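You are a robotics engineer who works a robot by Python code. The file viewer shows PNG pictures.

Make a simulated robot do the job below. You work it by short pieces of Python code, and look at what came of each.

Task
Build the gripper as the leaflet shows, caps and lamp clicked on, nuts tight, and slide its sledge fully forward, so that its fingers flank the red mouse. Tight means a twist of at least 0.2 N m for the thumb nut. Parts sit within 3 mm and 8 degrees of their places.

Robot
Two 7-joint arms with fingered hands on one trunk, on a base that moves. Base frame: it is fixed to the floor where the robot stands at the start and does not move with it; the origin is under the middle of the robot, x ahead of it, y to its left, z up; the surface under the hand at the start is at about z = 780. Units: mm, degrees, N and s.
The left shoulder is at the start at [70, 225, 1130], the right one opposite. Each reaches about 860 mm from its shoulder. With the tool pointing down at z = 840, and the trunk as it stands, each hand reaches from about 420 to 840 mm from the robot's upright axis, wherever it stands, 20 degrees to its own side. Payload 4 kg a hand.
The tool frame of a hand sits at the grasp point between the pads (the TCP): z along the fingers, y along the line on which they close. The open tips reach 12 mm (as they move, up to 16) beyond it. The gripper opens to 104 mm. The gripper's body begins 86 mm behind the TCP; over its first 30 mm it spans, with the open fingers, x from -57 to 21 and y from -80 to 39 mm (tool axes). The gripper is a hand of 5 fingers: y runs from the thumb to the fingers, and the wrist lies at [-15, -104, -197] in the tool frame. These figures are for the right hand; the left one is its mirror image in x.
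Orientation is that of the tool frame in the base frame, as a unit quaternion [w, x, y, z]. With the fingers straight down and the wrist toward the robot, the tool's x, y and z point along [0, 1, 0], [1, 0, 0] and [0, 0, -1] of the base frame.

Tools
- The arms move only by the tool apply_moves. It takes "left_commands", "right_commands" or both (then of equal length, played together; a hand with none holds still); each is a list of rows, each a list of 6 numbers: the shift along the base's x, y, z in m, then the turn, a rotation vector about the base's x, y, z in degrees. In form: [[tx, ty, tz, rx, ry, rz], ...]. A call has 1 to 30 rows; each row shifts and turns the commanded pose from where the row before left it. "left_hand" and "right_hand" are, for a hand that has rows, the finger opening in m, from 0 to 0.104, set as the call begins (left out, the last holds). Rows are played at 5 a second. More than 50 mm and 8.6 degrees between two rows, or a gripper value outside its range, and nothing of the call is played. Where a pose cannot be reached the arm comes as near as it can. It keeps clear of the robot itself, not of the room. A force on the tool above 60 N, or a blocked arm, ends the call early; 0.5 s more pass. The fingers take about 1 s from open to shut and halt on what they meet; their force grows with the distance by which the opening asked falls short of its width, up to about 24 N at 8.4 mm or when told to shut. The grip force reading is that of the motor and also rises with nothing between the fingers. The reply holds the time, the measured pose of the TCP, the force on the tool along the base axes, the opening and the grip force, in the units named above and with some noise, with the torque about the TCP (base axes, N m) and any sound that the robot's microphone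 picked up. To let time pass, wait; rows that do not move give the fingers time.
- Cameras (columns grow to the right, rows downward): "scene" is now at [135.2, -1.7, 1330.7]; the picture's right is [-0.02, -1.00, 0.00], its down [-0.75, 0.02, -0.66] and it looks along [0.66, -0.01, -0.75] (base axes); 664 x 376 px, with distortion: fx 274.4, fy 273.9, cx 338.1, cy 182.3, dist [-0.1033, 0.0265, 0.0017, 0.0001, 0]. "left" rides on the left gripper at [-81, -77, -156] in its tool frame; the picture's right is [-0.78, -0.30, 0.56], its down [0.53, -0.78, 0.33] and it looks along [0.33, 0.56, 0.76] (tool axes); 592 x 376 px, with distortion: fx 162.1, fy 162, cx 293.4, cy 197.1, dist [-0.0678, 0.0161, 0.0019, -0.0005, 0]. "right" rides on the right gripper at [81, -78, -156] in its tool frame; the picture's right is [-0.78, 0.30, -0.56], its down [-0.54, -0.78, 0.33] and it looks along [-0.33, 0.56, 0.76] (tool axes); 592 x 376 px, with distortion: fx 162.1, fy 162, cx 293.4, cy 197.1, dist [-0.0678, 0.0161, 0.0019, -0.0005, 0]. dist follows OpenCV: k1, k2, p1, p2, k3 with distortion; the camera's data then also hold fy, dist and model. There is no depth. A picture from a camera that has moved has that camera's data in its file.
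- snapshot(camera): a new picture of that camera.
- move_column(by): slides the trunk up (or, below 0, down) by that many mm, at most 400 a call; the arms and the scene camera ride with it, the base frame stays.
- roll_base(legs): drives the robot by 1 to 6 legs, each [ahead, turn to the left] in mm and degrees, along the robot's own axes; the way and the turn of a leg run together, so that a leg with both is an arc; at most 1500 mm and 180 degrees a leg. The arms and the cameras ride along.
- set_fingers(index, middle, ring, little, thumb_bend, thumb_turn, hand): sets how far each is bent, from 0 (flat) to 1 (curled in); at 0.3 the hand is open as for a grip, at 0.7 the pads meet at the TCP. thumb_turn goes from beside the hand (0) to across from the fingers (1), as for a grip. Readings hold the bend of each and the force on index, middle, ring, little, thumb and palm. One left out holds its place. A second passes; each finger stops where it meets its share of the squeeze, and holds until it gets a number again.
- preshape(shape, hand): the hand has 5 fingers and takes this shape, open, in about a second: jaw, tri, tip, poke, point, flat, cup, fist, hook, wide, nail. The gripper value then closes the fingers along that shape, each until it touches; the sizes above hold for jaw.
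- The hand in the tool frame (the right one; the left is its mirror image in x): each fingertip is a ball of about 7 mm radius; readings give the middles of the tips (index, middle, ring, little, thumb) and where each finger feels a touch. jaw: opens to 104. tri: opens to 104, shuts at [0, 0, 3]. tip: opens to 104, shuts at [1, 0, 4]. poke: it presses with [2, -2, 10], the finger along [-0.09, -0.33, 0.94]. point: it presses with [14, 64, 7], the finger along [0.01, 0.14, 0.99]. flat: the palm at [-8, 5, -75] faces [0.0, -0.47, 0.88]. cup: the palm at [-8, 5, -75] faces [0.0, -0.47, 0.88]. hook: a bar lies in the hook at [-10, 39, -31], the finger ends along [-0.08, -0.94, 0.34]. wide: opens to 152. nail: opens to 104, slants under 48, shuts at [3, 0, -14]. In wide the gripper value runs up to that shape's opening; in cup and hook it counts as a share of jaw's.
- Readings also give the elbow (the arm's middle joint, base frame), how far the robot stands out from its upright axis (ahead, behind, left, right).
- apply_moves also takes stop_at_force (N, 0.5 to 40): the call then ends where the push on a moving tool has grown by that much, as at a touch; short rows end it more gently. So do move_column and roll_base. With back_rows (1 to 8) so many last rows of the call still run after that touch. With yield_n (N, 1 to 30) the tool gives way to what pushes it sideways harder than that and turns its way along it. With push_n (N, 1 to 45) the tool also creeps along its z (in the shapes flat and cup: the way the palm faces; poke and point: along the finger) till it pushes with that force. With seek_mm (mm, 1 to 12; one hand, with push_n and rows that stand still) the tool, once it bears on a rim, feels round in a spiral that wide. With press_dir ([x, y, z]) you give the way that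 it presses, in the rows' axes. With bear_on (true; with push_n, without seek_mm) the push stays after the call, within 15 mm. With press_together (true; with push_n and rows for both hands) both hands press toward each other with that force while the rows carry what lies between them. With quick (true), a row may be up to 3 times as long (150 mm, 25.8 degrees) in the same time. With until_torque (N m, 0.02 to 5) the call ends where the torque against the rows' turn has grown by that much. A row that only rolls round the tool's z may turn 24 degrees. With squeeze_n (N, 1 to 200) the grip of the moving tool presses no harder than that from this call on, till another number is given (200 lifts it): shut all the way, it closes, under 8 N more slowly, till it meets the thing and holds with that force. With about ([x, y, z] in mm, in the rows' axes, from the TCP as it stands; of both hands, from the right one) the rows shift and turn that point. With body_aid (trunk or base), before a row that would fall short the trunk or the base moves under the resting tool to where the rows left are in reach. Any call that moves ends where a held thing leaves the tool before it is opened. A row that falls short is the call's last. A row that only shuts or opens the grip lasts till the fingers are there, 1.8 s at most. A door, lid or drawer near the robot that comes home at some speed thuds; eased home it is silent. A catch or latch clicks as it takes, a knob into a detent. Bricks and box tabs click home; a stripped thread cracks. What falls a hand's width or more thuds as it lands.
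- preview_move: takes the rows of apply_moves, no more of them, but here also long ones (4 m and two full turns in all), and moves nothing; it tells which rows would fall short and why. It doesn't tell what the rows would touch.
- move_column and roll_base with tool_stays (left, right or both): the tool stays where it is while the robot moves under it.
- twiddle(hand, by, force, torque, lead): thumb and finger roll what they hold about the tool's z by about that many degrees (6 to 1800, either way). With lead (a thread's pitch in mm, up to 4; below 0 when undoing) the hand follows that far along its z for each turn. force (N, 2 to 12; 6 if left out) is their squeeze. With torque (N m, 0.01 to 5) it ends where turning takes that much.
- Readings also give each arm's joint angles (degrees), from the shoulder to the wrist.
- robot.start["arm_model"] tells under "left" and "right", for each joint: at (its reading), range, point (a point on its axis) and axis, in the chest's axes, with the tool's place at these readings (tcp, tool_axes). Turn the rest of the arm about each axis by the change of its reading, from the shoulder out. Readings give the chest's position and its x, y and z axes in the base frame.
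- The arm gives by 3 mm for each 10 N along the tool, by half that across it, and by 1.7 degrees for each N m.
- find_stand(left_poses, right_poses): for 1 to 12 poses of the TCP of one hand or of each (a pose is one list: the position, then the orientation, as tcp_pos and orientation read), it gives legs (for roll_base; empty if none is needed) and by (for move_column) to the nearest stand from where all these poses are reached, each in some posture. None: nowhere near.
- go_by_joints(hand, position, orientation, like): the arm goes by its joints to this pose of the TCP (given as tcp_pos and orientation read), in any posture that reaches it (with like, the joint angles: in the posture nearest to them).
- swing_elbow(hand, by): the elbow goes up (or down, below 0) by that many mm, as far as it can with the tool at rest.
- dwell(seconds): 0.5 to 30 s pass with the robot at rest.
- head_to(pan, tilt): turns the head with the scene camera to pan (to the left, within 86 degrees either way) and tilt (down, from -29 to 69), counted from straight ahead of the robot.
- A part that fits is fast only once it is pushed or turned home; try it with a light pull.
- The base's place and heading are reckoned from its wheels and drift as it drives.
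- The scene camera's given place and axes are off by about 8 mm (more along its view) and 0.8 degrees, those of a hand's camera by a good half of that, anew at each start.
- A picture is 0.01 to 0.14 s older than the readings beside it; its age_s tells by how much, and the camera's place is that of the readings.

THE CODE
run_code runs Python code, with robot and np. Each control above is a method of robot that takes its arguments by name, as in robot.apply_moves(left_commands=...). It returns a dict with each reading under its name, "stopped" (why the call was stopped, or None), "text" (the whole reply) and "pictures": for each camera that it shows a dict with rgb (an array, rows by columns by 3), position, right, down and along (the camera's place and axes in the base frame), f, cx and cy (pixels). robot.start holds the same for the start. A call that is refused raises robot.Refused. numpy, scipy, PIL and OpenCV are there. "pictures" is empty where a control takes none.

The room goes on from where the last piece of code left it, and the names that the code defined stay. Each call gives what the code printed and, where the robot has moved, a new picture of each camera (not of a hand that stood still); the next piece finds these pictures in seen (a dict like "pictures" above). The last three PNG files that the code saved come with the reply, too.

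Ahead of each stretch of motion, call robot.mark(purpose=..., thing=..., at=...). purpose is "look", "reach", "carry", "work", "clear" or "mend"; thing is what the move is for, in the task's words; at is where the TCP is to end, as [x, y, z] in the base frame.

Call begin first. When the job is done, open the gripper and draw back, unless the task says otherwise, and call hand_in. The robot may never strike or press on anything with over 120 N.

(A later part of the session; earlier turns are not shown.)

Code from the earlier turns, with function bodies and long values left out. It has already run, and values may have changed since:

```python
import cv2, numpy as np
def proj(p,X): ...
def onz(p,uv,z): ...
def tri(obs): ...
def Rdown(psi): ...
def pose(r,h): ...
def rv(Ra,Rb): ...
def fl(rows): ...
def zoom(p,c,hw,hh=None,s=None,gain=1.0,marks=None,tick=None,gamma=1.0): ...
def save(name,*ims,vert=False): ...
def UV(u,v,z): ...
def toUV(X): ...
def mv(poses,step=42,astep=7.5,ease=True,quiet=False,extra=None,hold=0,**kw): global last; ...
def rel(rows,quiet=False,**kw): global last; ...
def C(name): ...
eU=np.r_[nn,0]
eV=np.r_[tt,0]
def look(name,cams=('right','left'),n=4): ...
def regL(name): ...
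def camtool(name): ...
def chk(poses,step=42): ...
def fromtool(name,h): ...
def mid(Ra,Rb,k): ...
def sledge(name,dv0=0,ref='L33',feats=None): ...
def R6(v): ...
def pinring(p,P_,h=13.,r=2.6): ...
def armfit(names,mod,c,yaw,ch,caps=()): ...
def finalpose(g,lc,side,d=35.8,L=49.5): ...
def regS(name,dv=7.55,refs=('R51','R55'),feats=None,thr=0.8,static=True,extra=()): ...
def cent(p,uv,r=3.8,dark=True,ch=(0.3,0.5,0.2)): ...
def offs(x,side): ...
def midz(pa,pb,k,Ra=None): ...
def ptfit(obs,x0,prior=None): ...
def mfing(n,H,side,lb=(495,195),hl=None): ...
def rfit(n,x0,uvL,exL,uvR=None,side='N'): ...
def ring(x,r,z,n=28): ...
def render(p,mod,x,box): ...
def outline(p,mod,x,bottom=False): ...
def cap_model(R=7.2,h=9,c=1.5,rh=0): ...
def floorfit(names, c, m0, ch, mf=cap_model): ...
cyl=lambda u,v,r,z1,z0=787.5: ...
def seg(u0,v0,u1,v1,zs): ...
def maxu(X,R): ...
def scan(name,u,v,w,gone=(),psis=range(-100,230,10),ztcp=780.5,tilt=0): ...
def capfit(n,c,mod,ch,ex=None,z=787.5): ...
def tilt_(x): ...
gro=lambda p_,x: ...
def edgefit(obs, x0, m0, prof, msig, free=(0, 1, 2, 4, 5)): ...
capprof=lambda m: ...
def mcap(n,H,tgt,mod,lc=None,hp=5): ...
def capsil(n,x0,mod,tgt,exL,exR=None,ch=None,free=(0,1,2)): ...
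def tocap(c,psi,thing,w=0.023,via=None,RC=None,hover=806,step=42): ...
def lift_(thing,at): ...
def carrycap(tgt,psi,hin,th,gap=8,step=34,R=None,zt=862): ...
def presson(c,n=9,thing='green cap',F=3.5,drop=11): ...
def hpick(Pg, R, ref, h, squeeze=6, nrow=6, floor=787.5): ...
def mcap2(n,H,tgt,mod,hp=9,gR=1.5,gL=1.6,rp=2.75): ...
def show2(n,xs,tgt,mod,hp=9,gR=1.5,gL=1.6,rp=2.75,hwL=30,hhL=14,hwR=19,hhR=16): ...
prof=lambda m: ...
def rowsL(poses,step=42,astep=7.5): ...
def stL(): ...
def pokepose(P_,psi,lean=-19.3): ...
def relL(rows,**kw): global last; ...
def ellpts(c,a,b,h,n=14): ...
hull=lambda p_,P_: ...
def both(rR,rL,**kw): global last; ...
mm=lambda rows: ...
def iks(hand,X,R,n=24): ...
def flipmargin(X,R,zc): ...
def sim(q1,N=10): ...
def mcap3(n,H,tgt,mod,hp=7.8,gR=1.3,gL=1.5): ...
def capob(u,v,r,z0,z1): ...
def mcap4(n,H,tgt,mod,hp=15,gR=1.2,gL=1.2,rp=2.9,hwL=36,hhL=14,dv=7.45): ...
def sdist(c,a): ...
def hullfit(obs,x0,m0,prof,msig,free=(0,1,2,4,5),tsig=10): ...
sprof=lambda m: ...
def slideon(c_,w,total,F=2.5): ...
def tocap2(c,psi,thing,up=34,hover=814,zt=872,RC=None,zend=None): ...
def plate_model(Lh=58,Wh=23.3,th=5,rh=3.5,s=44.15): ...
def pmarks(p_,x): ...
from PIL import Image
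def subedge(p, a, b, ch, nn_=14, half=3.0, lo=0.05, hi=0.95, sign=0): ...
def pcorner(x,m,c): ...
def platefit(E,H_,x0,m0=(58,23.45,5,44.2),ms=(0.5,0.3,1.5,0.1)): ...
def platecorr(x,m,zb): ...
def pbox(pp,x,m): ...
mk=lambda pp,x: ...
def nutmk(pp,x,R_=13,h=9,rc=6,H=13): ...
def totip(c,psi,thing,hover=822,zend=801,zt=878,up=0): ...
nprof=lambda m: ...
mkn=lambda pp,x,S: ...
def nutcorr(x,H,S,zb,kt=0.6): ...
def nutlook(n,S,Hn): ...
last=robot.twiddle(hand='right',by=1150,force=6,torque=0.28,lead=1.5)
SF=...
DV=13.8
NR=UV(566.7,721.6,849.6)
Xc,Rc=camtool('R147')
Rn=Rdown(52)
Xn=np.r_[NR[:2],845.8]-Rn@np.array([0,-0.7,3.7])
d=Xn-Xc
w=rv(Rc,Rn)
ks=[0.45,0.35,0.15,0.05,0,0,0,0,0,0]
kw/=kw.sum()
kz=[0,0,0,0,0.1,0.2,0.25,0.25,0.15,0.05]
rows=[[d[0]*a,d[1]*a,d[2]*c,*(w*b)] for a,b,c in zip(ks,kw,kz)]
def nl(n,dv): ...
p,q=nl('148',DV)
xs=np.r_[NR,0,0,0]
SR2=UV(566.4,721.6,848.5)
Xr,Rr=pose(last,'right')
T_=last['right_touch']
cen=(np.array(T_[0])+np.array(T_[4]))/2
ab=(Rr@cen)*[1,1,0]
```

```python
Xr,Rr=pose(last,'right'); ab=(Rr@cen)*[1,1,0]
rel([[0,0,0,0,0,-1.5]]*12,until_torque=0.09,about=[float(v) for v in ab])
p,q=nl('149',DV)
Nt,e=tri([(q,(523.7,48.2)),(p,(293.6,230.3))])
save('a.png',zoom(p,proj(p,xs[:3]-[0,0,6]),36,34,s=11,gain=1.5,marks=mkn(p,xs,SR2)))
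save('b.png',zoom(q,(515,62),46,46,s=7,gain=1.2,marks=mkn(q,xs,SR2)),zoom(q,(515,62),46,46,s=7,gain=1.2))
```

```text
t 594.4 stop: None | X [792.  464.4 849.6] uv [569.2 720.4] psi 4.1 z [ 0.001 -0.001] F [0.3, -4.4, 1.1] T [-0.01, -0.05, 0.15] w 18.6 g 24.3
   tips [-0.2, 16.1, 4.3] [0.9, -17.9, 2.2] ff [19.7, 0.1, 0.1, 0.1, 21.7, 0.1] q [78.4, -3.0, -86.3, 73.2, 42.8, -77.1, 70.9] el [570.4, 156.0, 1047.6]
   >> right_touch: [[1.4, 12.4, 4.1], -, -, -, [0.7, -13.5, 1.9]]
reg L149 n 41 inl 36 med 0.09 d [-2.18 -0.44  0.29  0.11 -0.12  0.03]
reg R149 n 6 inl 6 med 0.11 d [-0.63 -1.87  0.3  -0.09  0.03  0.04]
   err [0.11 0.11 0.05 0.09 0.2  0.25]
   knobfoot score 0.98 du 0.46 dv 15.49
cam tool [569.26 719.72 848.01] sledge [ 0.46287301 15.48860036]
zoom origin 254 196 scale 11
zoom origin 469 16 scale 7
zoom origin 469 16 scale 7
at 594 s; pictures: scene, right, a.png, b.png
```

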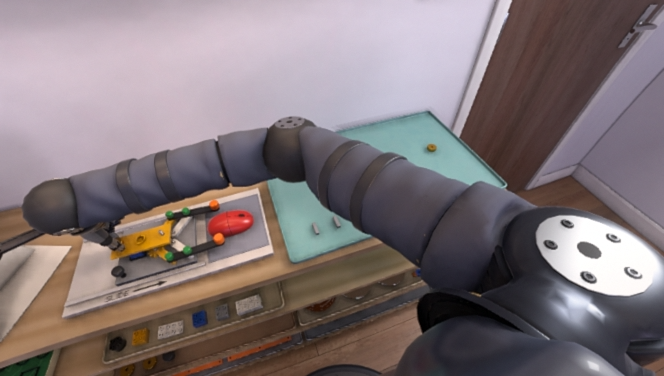

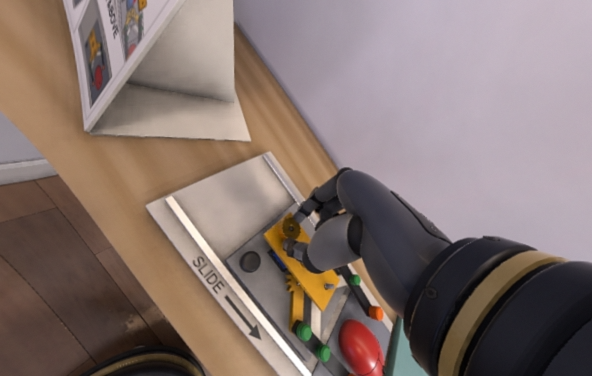

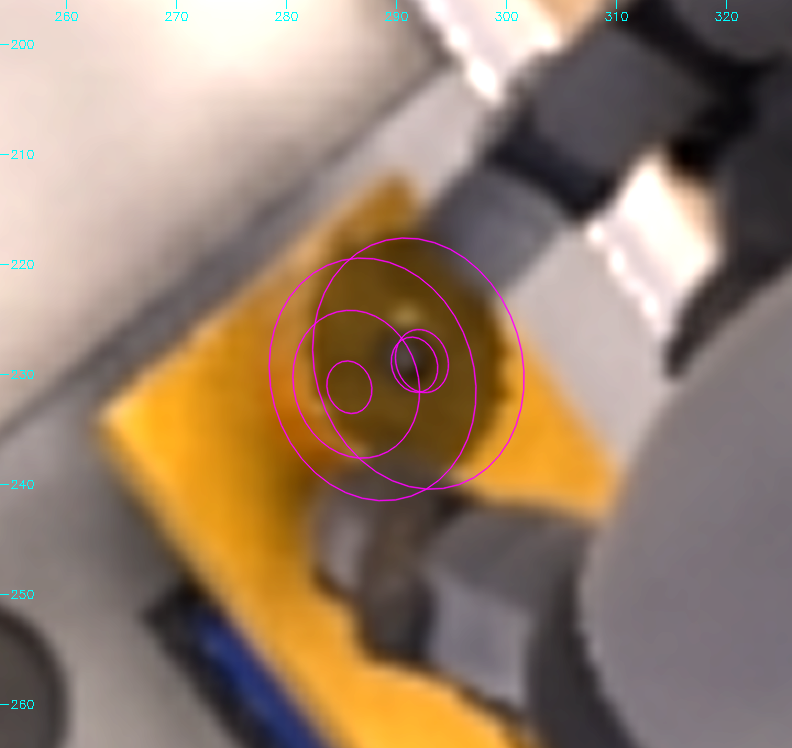

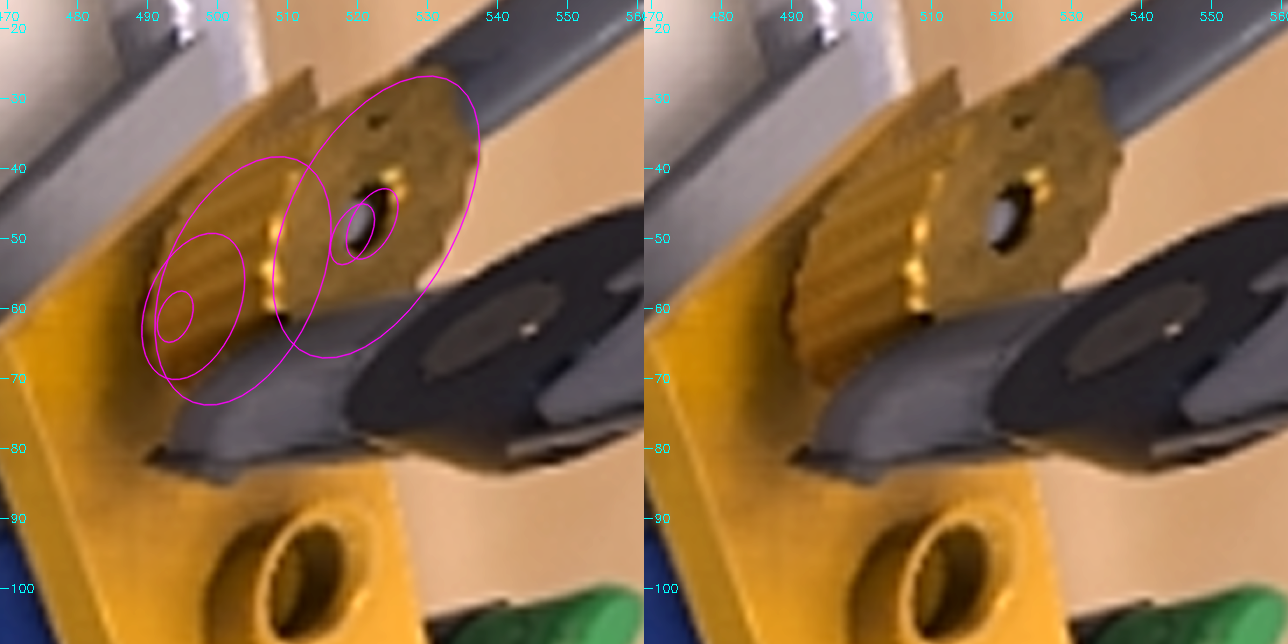

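```python
def unwrap(k,c,r0=10.5,r1=15,z=None):
    pp=C(k); a=np.radians(np.arange(0,360,0.5)); rs=np.linspace(r1,r0,46)
    X=c+rs[:,None,None]*(np.cos(a)[None,:,None]*eU+np.sin(a)[None,:,None]*eV)
    P2=proj(pp,X.reshape(-1,3)).reshape(len(rs),len(a),2).astype(np.float32)
    return cv2.remap(pp['rgb'],P2[...,0],P2[...,1],cv2.INTER_CUBIC)
ims=[]
for k,c in (('L146',UV(566.5,714.9,851.5)),('L147',UV(566.8,721.9,849.7)),('L148',UV(566.7,721.6,849.6)),('L149',UV(566.7,723.2,849.4))):
    im=cv2.resize(unwrap(k,c),None,fx=2,fy=3,interpolation=cv2.INTER_CUBIC); im=np.clip(im*1.2,0,255).astype(np.uint8)
    for a in range(0,360,18): cv2.line(im,(a*4,0),(a*4,10),(0,255,255),1); cv2.putText(im,str(a),(a*4+2,22),0,0.4,(0,255,255),1)
    ims.append(im)
save('a.png',*ims,vert=True)
save('b.png',*[zoom(C(k),(514,50),27,27,s=9,gain=1.3) for k in ('L147','L148','L149')])
```

```text
zoom origin 487 23 scale 9
zoom origin 487 23 scale 9
zoom origin 487 23 scale 9
at 594 s; pictures: a.png, b.png
```

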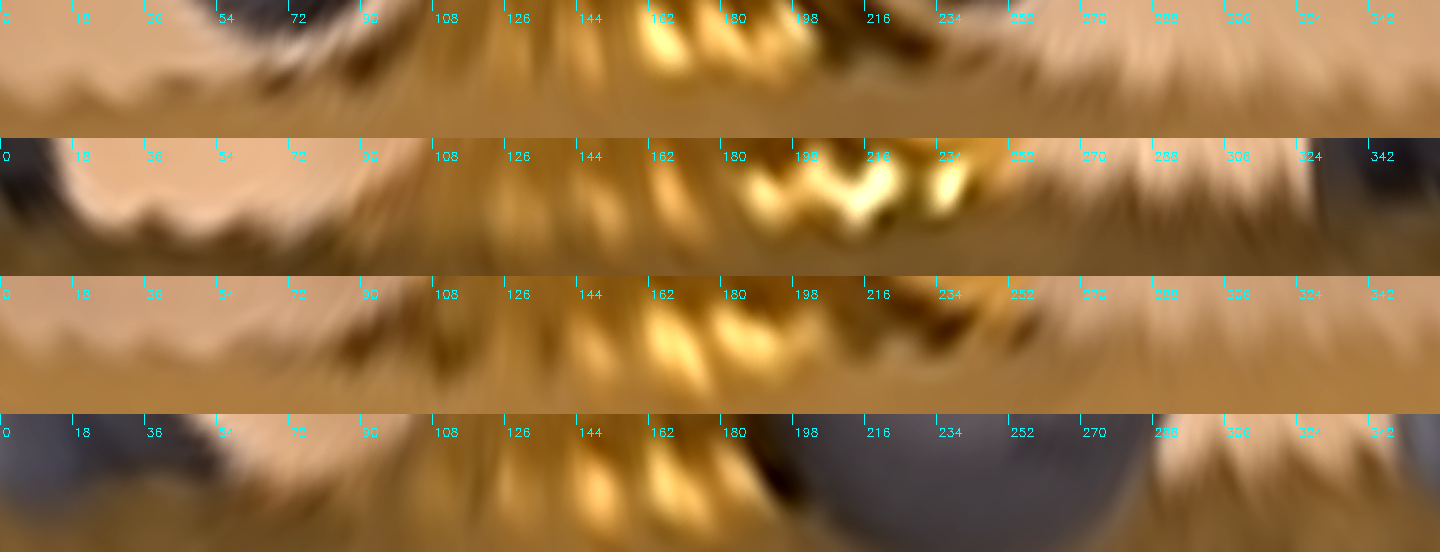

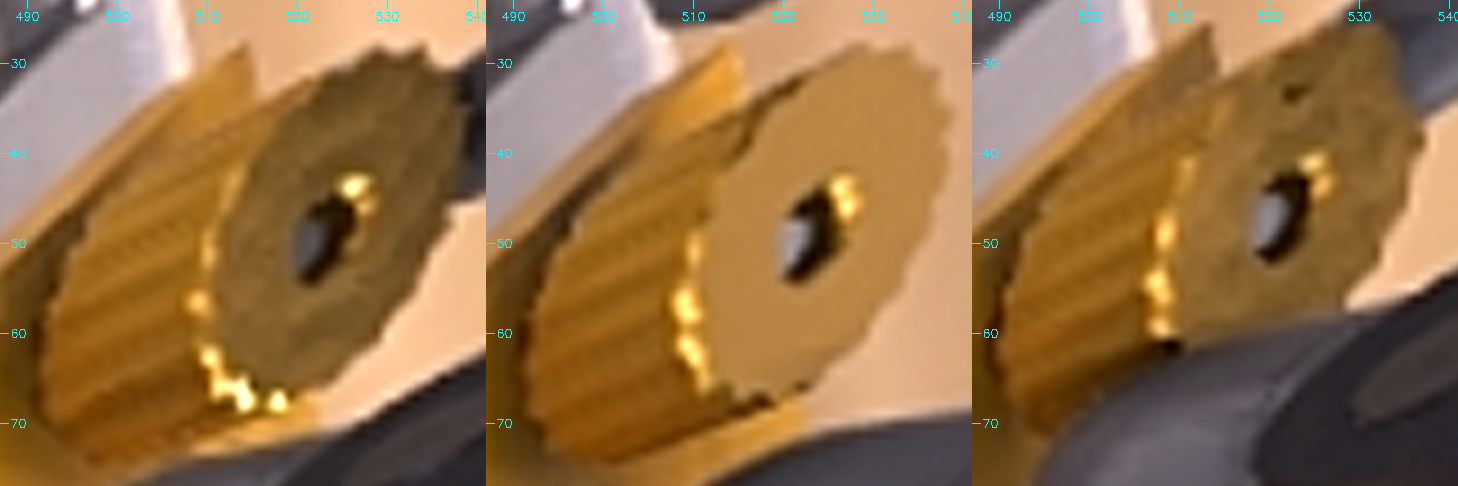

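```python
DV=15.4; NR=UV(566.6,723.2,849.5)
Xc,Rc=camtool('R149'); Xr,Rr=pose(last,'right')
Rn=Rdown(56); Xn=np.r_[NR[:2],846.0]-Rn@np.array([0,-1.3,3.7])
d=Xn-Xc; w=rv(Rc,Rn); print(d@eU,d@eV,d[2],w); d[:2]*=0.85
ks=[0,0.3,0.35,0.25,0.1,0,0,0,0,0]; kw=np.array([0,1,5,8.2,8.2,8.2,8.2,7.5,4,1.5]); kw/=kw.sum(); kz=[0,0,0.3,0.3,0.2,0.2,0,0,0,0]
rows=[[d[0]*a,d[1]*a,d[2]*c,*(w*b)] for a,b,c in zip(ks,kw,kz)]
robot.mark(purpose='reach',thing='thumb nut',at=[float(v) for v in Xr+d])
rel([[0]*6]+rows+[[0]*6],right_hand=0.036)
p,q=nl('150',DV)
xs=np.r_[NR,0,0,0]; SR2=UV(566.4,723.2,848.5)
Xc,Rc=camtool('R150'); print('nut in tool',Rc.T@(NR-Xc))
save('a.png',zoom(p,proj(p,xs[:3]-[0,0,6]),36,34,s=11,gain=1.5,marks=mkn(p,xs,SR2)))
save('b.png',zoom(q,(515,62),46,46,s=7,gain=1.2,marks=mkn(q,xs,SR2)),zoom(q,(515,62),46,46,s=7,gain=1.2))
```

```text
-2.369937847759803 4.752956939018639 1.6925237776443964 [-0.003203    0.16081531 51.78881947]
t 598.2 stop: None | X [792.3 472.  852.6] uv [566.7 727.6] psi 55.9 z [-0.001 -0.002] F [0.7, -0.3, 0.0] T [0.03, -0.02, 0.01] w 34.7 g 0.1
   tips [-0.2, 25.3, 4.7] [-0.4, -26.0, 3.6] ff [0.1, 0.0, 0.1, 0.0, 0.0, 0.0] q [77.3, 2.9, -81.1, 67.5, 73.1, -55.7, 3.5] el [566.8, 122.6, 1041.2]
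reg L150 n 41 inl 38 med 0.13 d [-1.77 -0.29  0.07  0.09 -0.06 -0.01]
reg R150 n 6 inl 6 med 0.07 d [-1.   -0.32 -0.34 -0.02  0.05  0.03]
   err [0.07 0.06 0.04 0.16 0.06 0.13]
   knobfoot score 0.95 du 0.61 dv 15.64
cam tool [565.97 726.37 851.5 ] sledge [ 0.60896893 15.64262906]
nut in tool [-1.31694949 -2.95215593  2.00105358]
zoom origin 254 199 scale 11
zoom origin 469 16 scale 7
zoom origin 469 16 scale 7
at 598 s; pictures: scene, right, a.png, b.png
```

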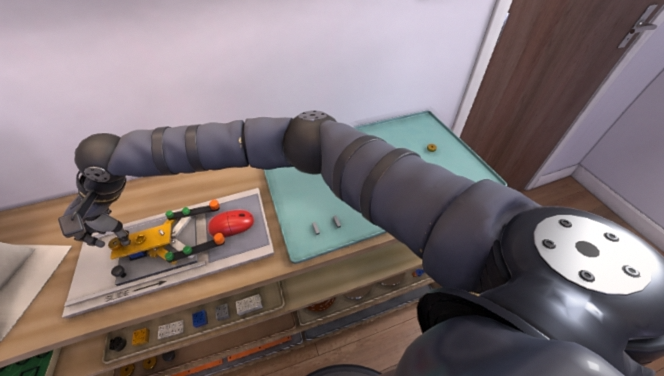

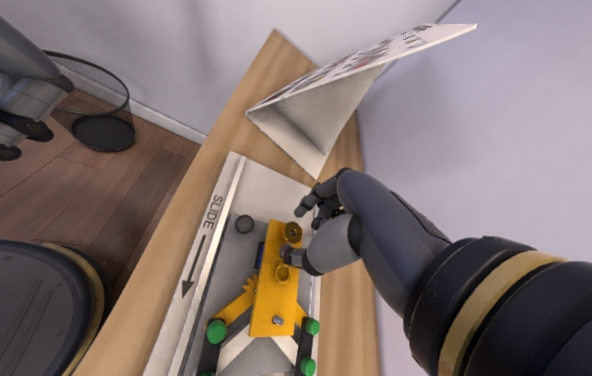

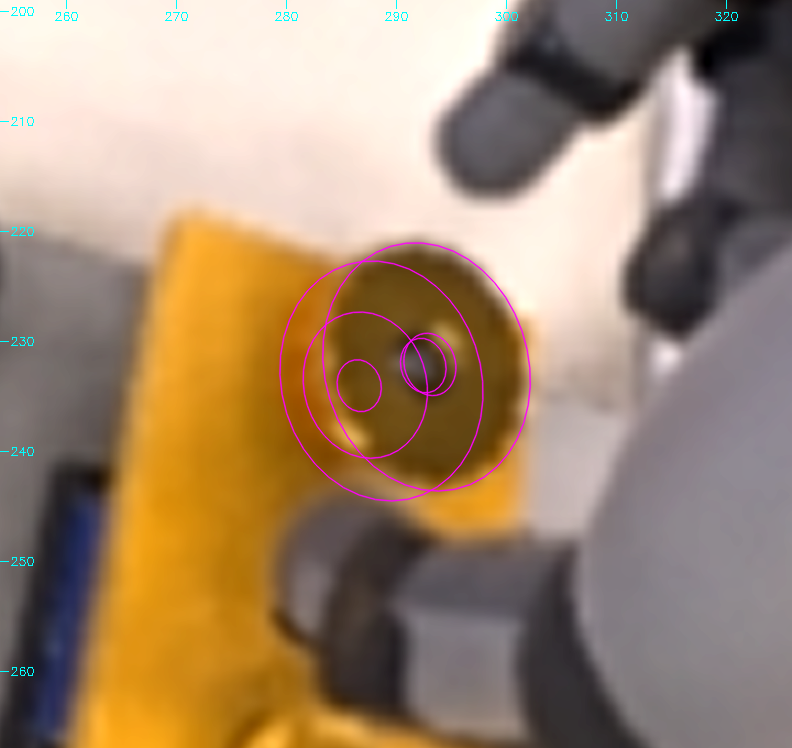

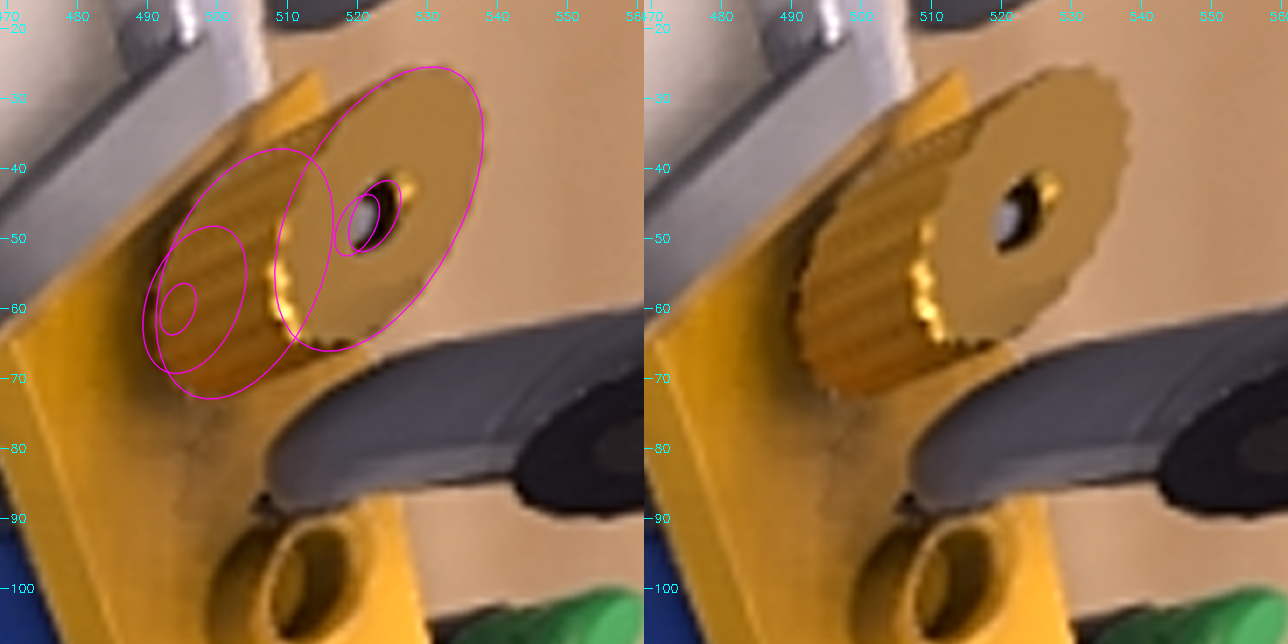

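```python
d=Rc@np.array([-1.0,-1.2,2.0])
robot.mark(purpose='work',thing='thumb nut',at=[float(v) for v in pose(last,'right')[0]+d])
rel([R6(d*0.5),R6(d*0.5),[0]*6])
rel([[0]*6]*2,right_hand=0.0,squeeze_n=200)
cen=np.array([0,-1.5,3.]); names=[]
def turnstep(deg,ut):
    Xr,Rr=pose(last,'right'); ab=(Rr@cen)*[1,1,0]
    k=int(round(deg/2)); rel([[0,0,0,0,0,-deg/k]]*k,until_torque=ut,about=[float(v) for v in ab],quiet=True)
    X,R=pose(last,'right'); print('psi %.1f'%np.degrees(np.arctan2(R[1,1],R[0,1])),np.round(toUV(X),1),'T',last['right_ft_torque'],'F',last['right_contact_force'],'ff',last['right_finger forces'][0],last['right_finger forces'][4],'tips',last['right_fingertips'][0],last['right_fingertips'][4],last['stopped'])
    return last['right_ft_torque'][2]
look('151_0',('left',),n=2); names.append('L151_0'); Tz=0
for i in range(1,5):
    Tz=turnstep(4,max(0.06,0.32-Tz)); look('151_%d'%i,('left',),n=2); names.append('L151_%d'%i)
    if last['stopped'] or Tz>0.28: break
ims=[]
for k in ['L150']+names:
    regL(k); im=cv2.resize(unwrap(k,NR),None,fx=2,fy=3,interpolation=cv2.INTER_CUBIC); im=np.clip(im*1.2,0,255).astype(np.uint8)
    for a in range(0,360,20): cv2.line(im,(a*4,0),(a*4,10),(0,255,255),1); cv2.putText(im,str(a),(a*4+2,22),0,0.4,(0,255,255),1)
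    ims.append(im)
save('a.png',*ims,vert=True)
save('b.png',*[zoom(C(k),(514,50),27,27,s=6,gain=1.3) for k in names])
```

```text
t 598.9 stop: None | X [792.  468.8 848.4] uv [567.6 724.5] psi 55.9 z [-0.002 -0.001] F [0.1, -1.0, -0.3] T [-0.02, 0.02, -0.03] w 34.7 g 0.1
   tips [-0.2, 25.3, 4.7] [-0.4, -26.0, 3.6] ff [0.0, 0.1, 0.0, 0.0, 0.1, 0.0] q [77.1, 3.3, -81.2, 67.8, 72.8, -55.6, 3.6] el [568.1, 117.2, 1041.6]
t 600.4 stop: None | X [792.1 468.6 848. ] uv [567.8 724.3] psi 55.9 z [-0.002 -0.001] F [-0.8, 0.5, -0.1] T [-0.02, 0.01, 0.02] w 19.8 g 15.1
   tips [1.5, 16.5, 3.3] [1.5, -18.0, 3.0] ff [18.2, 0.0, 0.0, 0.0, 18.1, 0.0] q [77.0, 3.3, -81.2, 67.8, 72.8, -55.5, 3.7] el [568.1, 117.2, 1041.6]
   >> right_touch: [[1.1, 13.5, 4.3], -, -, -, [-0.4, -14.2, 3.3]]
psi 51.8 [567.2 724.7 848. ] T [-0.01, 0.03, 0.09] F [-0.9, 0.3, 1.3] ff 16.4 17.0 tips [-0.1, 17.2, 4.0] [-1.3, -18.8, 3.1] None
psi 47.8 [566.7 725.8 850.6] T [-0.01, 0.01, 0.08] F [-1.4, -0.4, 0.1] ff 22.3 22.7 tips [1.3, 16.2, 4.0] [-1.3, -18.8, 3.1] None
psi 43.9 [566.2 726.1 850.7] T [-0.01, 0.01, 0.16] F [-0.7, 0.7, 1.2] ff 22.6 23.5 tips [1.3, 16.2, 4.0] [-3.4, -19.0, 3.1] None
psi 40.2 [566.5 726.1 850.5] T [0.01, -0.02, 0.27] F [-2.3, 0.4, -0.8] ff 24.4 25.3 tips [1.3, 16.2, 4.0] [-3.4, -19.0, 3.1] None
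reg L150 n 41 inl 38 med 0.13 d [-1.77 -0.29  0.07  0.09 -0.06 -0.01]
reg L151_0 n 40 inl 37 med 0.09 d [-1.93 -0.23  0.15  0.09 -0.08  0.01]
reg L151_1 n 41 inl 37 med 0.12 d [-1.61 -0.35  0.05  0.08 -0.04 -0.02]
reg L151_2 n 41 inl 37 med 0.10 d [-1.87 -0.3   0.08  0.09 -0.07  0.01]
reg L151_3 n 41 inl 36 med 0.12 d [-1.55 -0.36  0.05  0.08 -0.03 -0.02]
reg L151_4 n 41 inl 38 med 0.11 d [-1.74 -0.31  0.1   0.09 -0.06 -0.  ]
zoom origin 487 23 scale 6
zoom origin 487 23 scale 6
zoom origin 487 23 scale 6
zoom origin 487 23 scale 6
zoom origin 487 23 scale 6
at 604 s; pictures: scene, right, a.png, b.png
```

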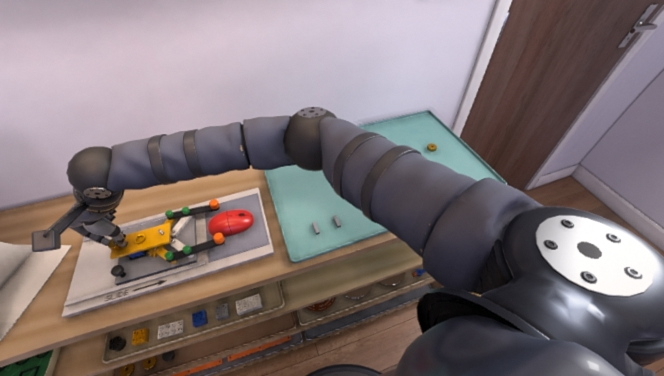

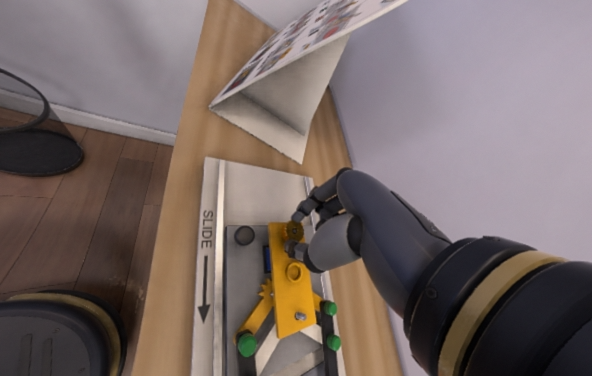

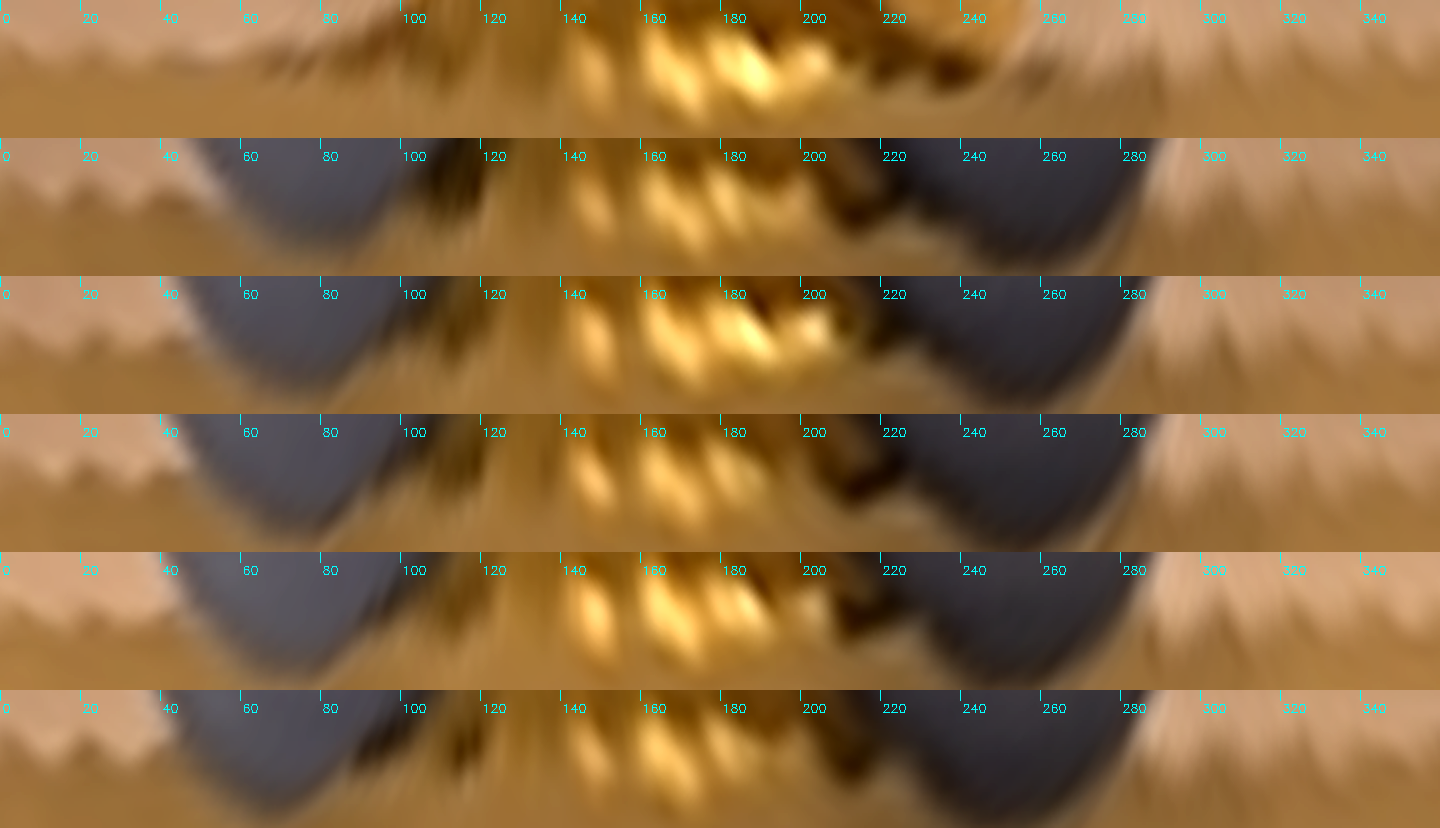

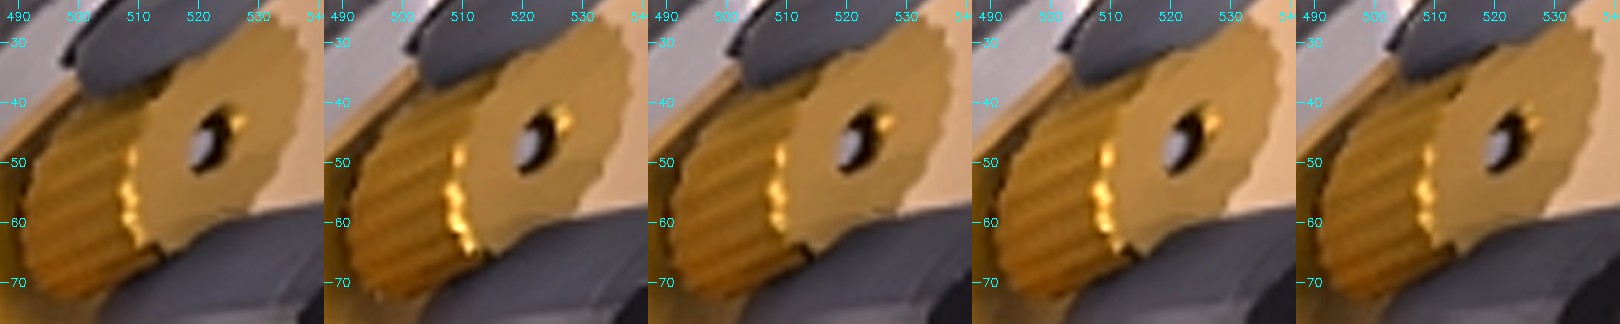

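```python
Tz=turnstep(2,0.06)
look('151_5',('left',),n=3); regL('L151_5')
ims=[]
for k in ['L151_0','L151_4','L151_5']:
    im=cv2.resize(unwrap(k,NR),None,fx=2,fy=3,interpolation=cv2.INTER_CUBIC); im=np.clip(im*1.2,0,255).astype(np.uint8)
    for a in range(0,360,20): cv2.line(im,(a*4,0),(a*4,10),(0,255,255),1); cv2.putText(im,str(a),(a*4+2,22),0,0.4,(0,255,255),1)
    ims.append(im)
save('a.png',*ims,vert=True); print(sledge('L151_5',DV,feats={k:SF[k] for k in ('knobfoot','frame')}))
```

```text
psi 38.2 [565.8 726.3 849.4] T [-0.01, 0.02, 0.22] F [-3.0, 2.7, 0.5] ff 23.5 22.7 tips [1.3, 16.2, 4.0] [0.7, -19.9, 2.5] None
reg L151_5 n 41 inl 35 med 0.14 d [-1.57 -1.8  -0.26  0.07  0.09 -0.05]
   knobfoot score 0.97 du 0.40 dv 15.79
   frame score 0.89 du 0.52 dv 13.72
[ 0.39931776 15.79227338]
at 604 s; pictures: scene, a.png
```

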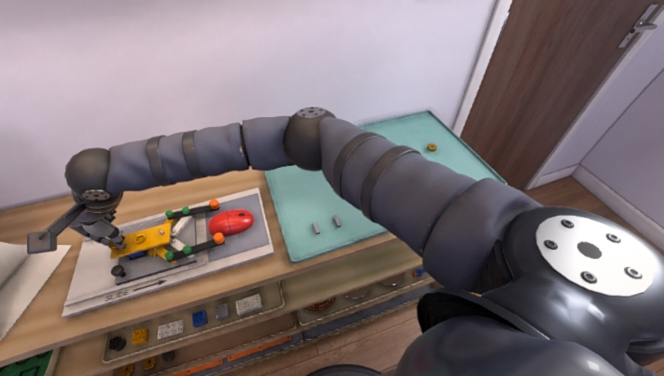

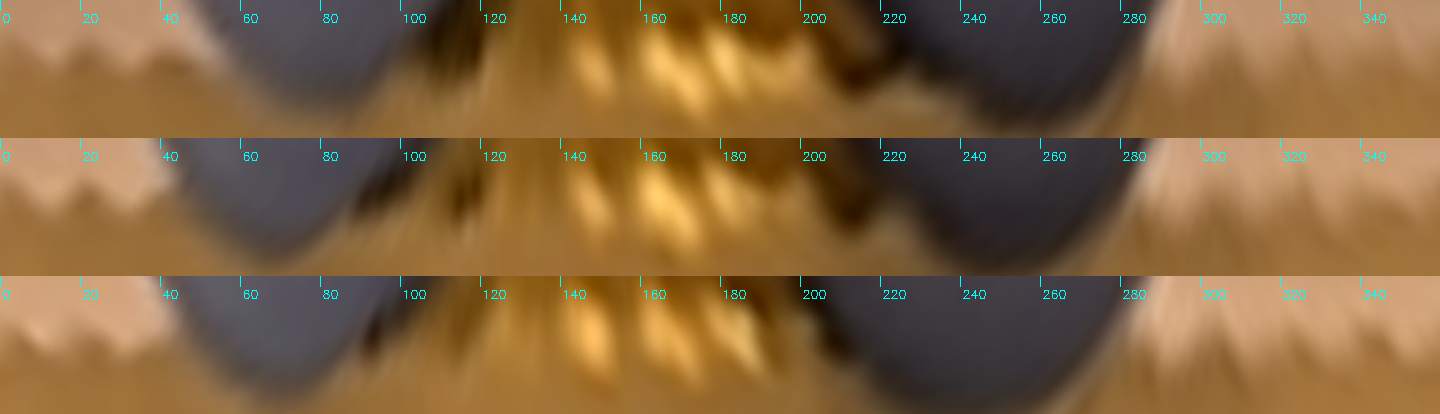

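```python
N2c=UV(635.8,-69,801.3)
X0=pose(last,'right')[0]
robot.mark(purpose='clear',thing='thumb nut',at=[float(v) for v in X0+[0,0,32]])
rel([[0,0,0,0,0,1.5],[0,0,0,0,0,1.5],[0,0,1,0,0,0],[0,0,6,0,0,0],[0,0,12,0,0,0],[0,0,14,0,0,0]],right_hand=0.040)
look('152'); regL('L152'); print(sledge('L152',DV,feats={k:SF[k] for k in ('knobfoot','frame','knob')}))
way,RC=totip(N2c,10,'thumb nut',zt=886)
mv(way,right_hand=0.042)
n='153'; p,=look(n,('right',))
x0=np.r_[N2c,0,0,0]
save('a.png',zoom(p,proj(p,N2c),40,36,s=11,gain=1.2,marks=nutmk(p,x0,12.9,9,6,14)))
q=C('L152'); Image.fromarray(q['rgb'][:290,380:]).resize((848,1160),Image.LANCZOS).save('b.png')
```

```text
t 605.7 stop: None | X [791.5 467.9 882.6] uv [567.5 723.5] psi 40.6 z [-0.01  -0.002] F [0.5, -0.5, 0.8] T [0.02, -0.04, 0.02] w 39.5 g 0.1
   tips [1.6, 26.7, 4.2] [0.6, -29.0, 3.2] ff [0.0, 0.1, 0.0, 0.1, 0.0, 0.0] q [81.2, 3.4, -82.2, 73.4, 63.6, -61.0, 27.5] el [569.8, 119.4, 1060.3]
reg L152 n 41 inl 37 med 0.12 d [-1.96 -1.71 -0.12  0.07  0.03 -0.02]
   knobfoot score 0.98 du 0.52 dv 15.84
   frame score 0.89 du 0.74 dv 14.06
   knob score 0.83 du -0.41 dv 16.13
[ 0.52418279 15.8389636 ]
rows 22 max u [633, 634, 638, 641, 644, 648, 651, 654, 657, 661, 664, 667, 670, 673, 676, 679, 682, 685, 687, 690, 692, 693, 694]
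every row is in reach
right fingertips at the last pose, as now bent (base frame): [[594.0, -289.0, 818.0], [565.0, -304.0, 869.0], [564.0, -320.0, 878.0], [565.0, -331.0, 884.0], [539.0, -300.0, 819.0]]
t 610.5 stop: None | X [ 565.8 -295.5  820.7] uv [634.5 -69.8] psi 10.1 z [0.004 0.002] F [0.6, 0.4, -0.1] T [0.03, -0.02, -0.01] w 40.7 g 0.2
   tips [0.8, 27.7, 3.7] [0.6, -29.0, 3.2] ff [0.0, 0.0, 0.0, 0.0, 0.0, 0.1] q [64.6, 95.9, -85.4, 76.4, 128.8, -43.1, -53.3] el [210.9, -185.7, 1116.9]
zoom origin 247 195 scale 11
at 611 s; pictures: scene, right, a.png, b.png
```

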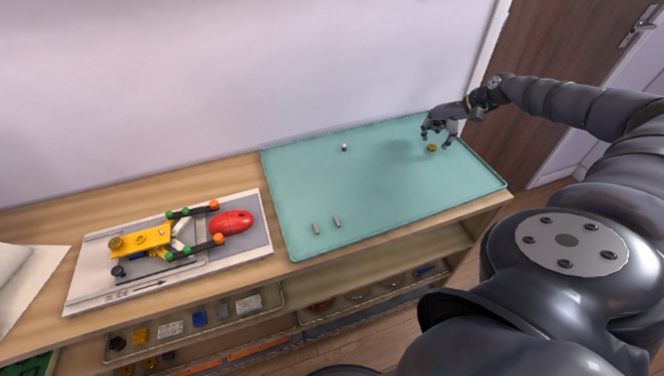

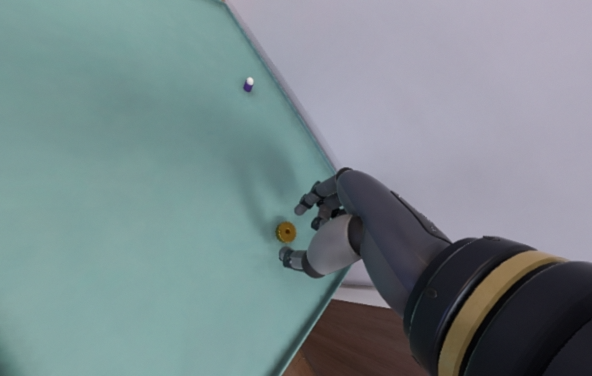

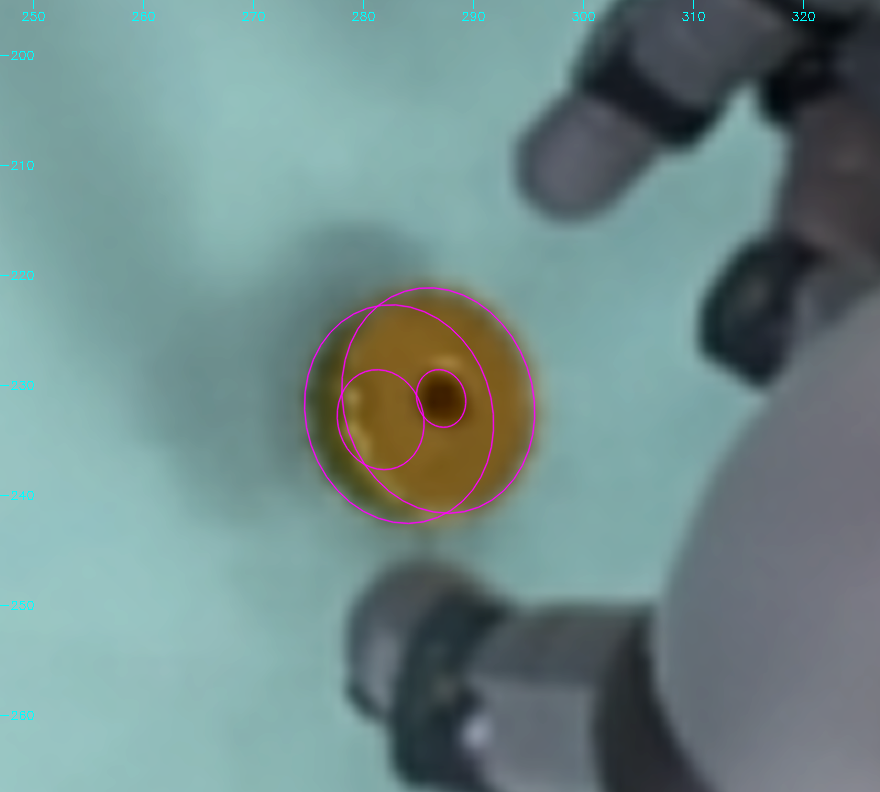

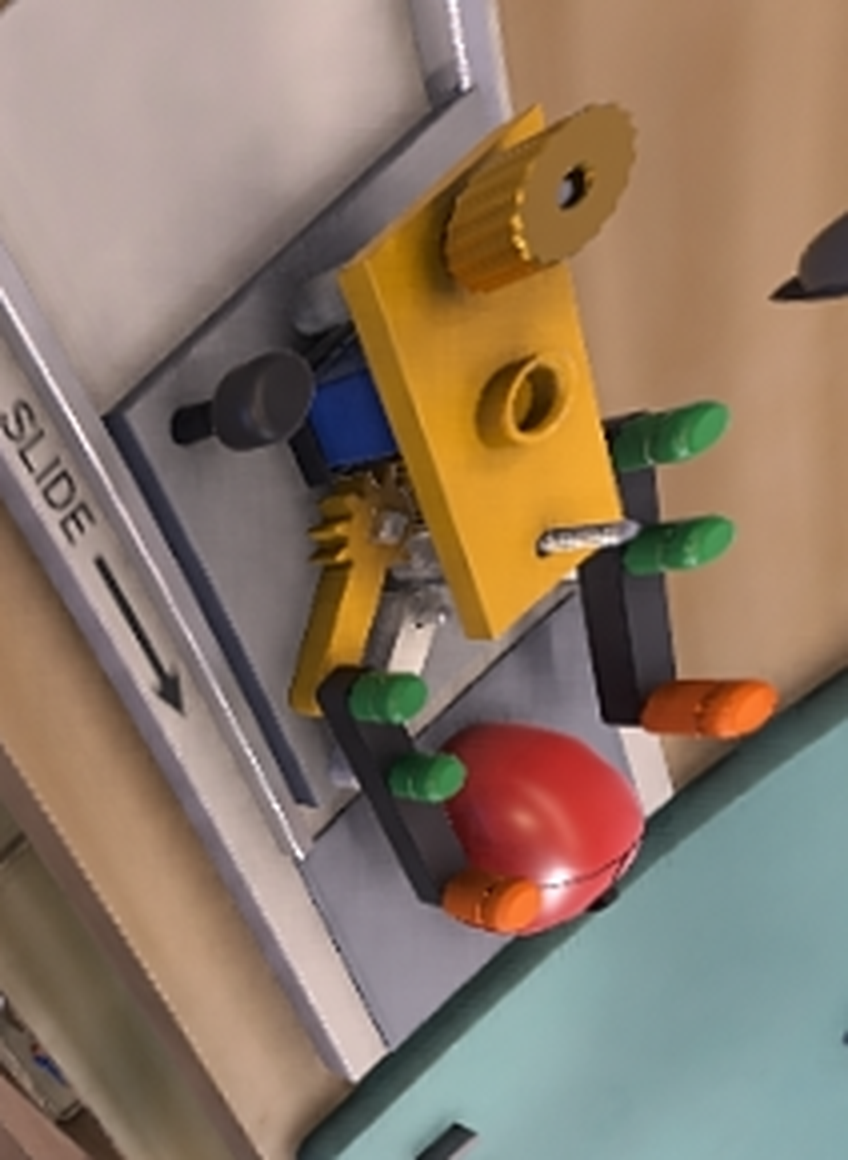

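```python
Pg=onz(p,(287.1,231.3),801.3); print(toUV(Pg))
ok=hpick(Pg,RC,'R153',9.8,squeeze=9,nrow=2)
T_=last['right_touch']; assert ok and T_[0] and T_[4]
DV=15.8; SFt=UV(566.4,627.0+DV-7.4,848.5)
cg=(np.array(T_[0])+np.array(T_[4]))/2; hin=np.array([cg[0],cg[1],pose(last,'right')[0][2]-801.3]); print(hin)
X0,R0c=pose(last,'right'); Rn=Rdown(52); Xn=SFt+[0,0,14+7]-Rn@hin
u=(Xn-X0)*[1,1,0]; L_=np.linalg.norm(u); u/=L_
way=[(X0+[0,0,10],R0c),(X0+[0,0,32]+u*6,R0c),(np.r_[X0[:2],872]+u*120,mid(R0c,Rn,0.2)),(np.r_[Xn[:2],895]-u*200,mid(R0c,Rn,0.85)),(np.r_[Xn[:2],895]-u*60,Rn),(Xn+[0,0,17]-u*10,Rn),(Xn+[0,0,7]-u,Rn),(Xn,Rn)]
chk(way,36)
```

```text
[635.72576906 -69.15715496 801.3       ]
move [  2.3  -1.7 -18.7] [-0.2  0.2 -0.2]
t 611.9 stop: None | X [ 569.9 -296.   802.8] uv [638.5 -68.8] psi 9.8 z [ 0.003 -0.003] F [-0.6, 0.2, 0.7] T [0.02, -0.01, 0.0] w 40.7 g 0.0
   tips [0.8, 27.7, 3.7] [0.6, -29.0, 3.2] ff [0.0, 0.0, 0.1, 0.0, 0.0, 0.1] q [63.5, 94.2, -86.8, 74.6, 130.3, -41.1, -54.8] el [215.8, -184.5, 1113.6]
   tips z [799.2 799.5]
t 613.6 stop: None | X [ 569.7 -296.   802.7] uv [638.3 -68.8] psi 9.8 z [ 0.002 -0.001] F [-1.7, -0.1, -0.9] T [0.0, -0.01, 0.02] w 21.3 g 8.8
   tips [1.0, 15.0, 3.5] [0.7, -19.9, 3.2] ff [8.7, 0.0, 0.1, 0.0, 8.6, 0.0] q [63.5, 94.2, -86.8, 74.7, 130.3, -41.1, -54.7] el [215.8, -184.5, 1113.6]
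   >> right_touch: [[1.0, 11.9, 3.8], -, -, -, [0.0, -14.8, 4.4]]
[ 0.5  -1.45  1.4 ]
rows 23 max u [696, 696, 695, 692, 689, 687, 684, 681, 678, 675, 672, 668, 665, 662, 658, 654, 650, 647, 643, 639, 635, 632, 631, 631]
every row is in reach
right fingertips at the last pose, as now bent (base frame): [[769.0, 400.0, 867.0], [765.0, 379.0, 925.0], [775.0, 366.0, 933.0], [783.0, 358.0, 938.0], [748.0, 371.0, 868.0]]
at 614 s; pictures: scene, right
```

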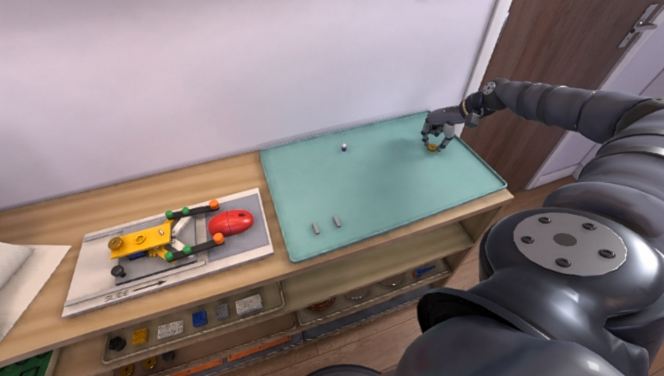

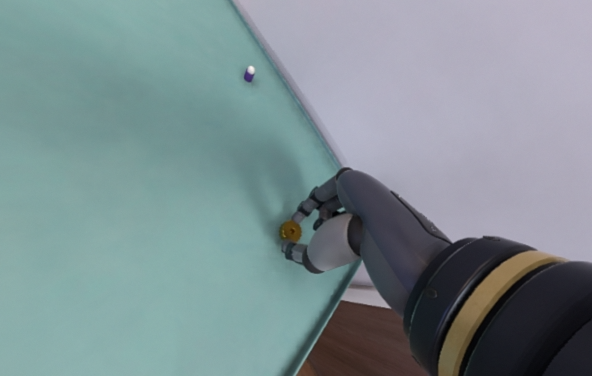

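```python
look('154',('right',))
robot.mark(purpose='carry',thing='thumb nut',at=[float(v) for v in Xn-[0,0,15]])
mv(way,step=36)
p,q=nl('155',DV)
x0=fromtool('R155',(hin,Rdown(0).T)); print(toUV(x0[:3]))
me=np.array([12.9,9.3,8,13.5])
save('a.png',zoom(p,proj(p,x0[:3]-[0,0,10]),26,24,s=16,gain=1.3,marks=mkn(p,x0,SFt)))
lc=proj(q,x0[:3]-[0,0,14])
save('b.png',zoom(q,lc,42,30,s=9,gain=1.2,marks=mkn(q,x0,SFt)),zoom(q,lc,42,30,s=9,gain=1.2))
```

```text
t 617.8 stop: stopped in row 19 (right hand): the held thing left the tool; the commanded pose is now the measured one | X [721.  244.6 896.7] uv [582.9 489.8] psi 48.2 z [-0.002  0.001] F [-0.8, -0.7, -0.1] T [0.03, 0.0, -0.02] w 2.4 g 0.0
   tips [0.3, 8.0, 4.0] [0.5, -10.5, 2.7] ff [0.1, 0.0, 0.0, 0.0, 0.1, 0.1] q [80.2, 43.6, -80.7, 105.7, 77.9, -58.1, 10.0] el [478.6, -90.3, 1074.1]
   >> stopped in row 19 (right hand): the held thing left the tool; the commanded pose is now the measured one
reg L155 n 41 inl 37 med 0.15 d [-0.93 -0.65  0.12  0.1   0.    0.04]
reg R155 n 5 inl 4 med 0.20 d [-0.33  0.32 -0.05  0.02  0.01  0.01]
   err [0.77 0.04 0.2  0.03 0.25]
   knobfoot score 0.98 du 0.43 dv 16.05
cam tool [581.98 489.64 896.31] sledge [ 0.42581469 16.04674908]
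[581.00020194 488.44959216 894.91383192]
zoom origin 262 208 scale 16
zoom origin 615 196 scale 9
zoom origin 615 196 scale 9
at 618 s; pictures: scene, right, a.png, b.png
```

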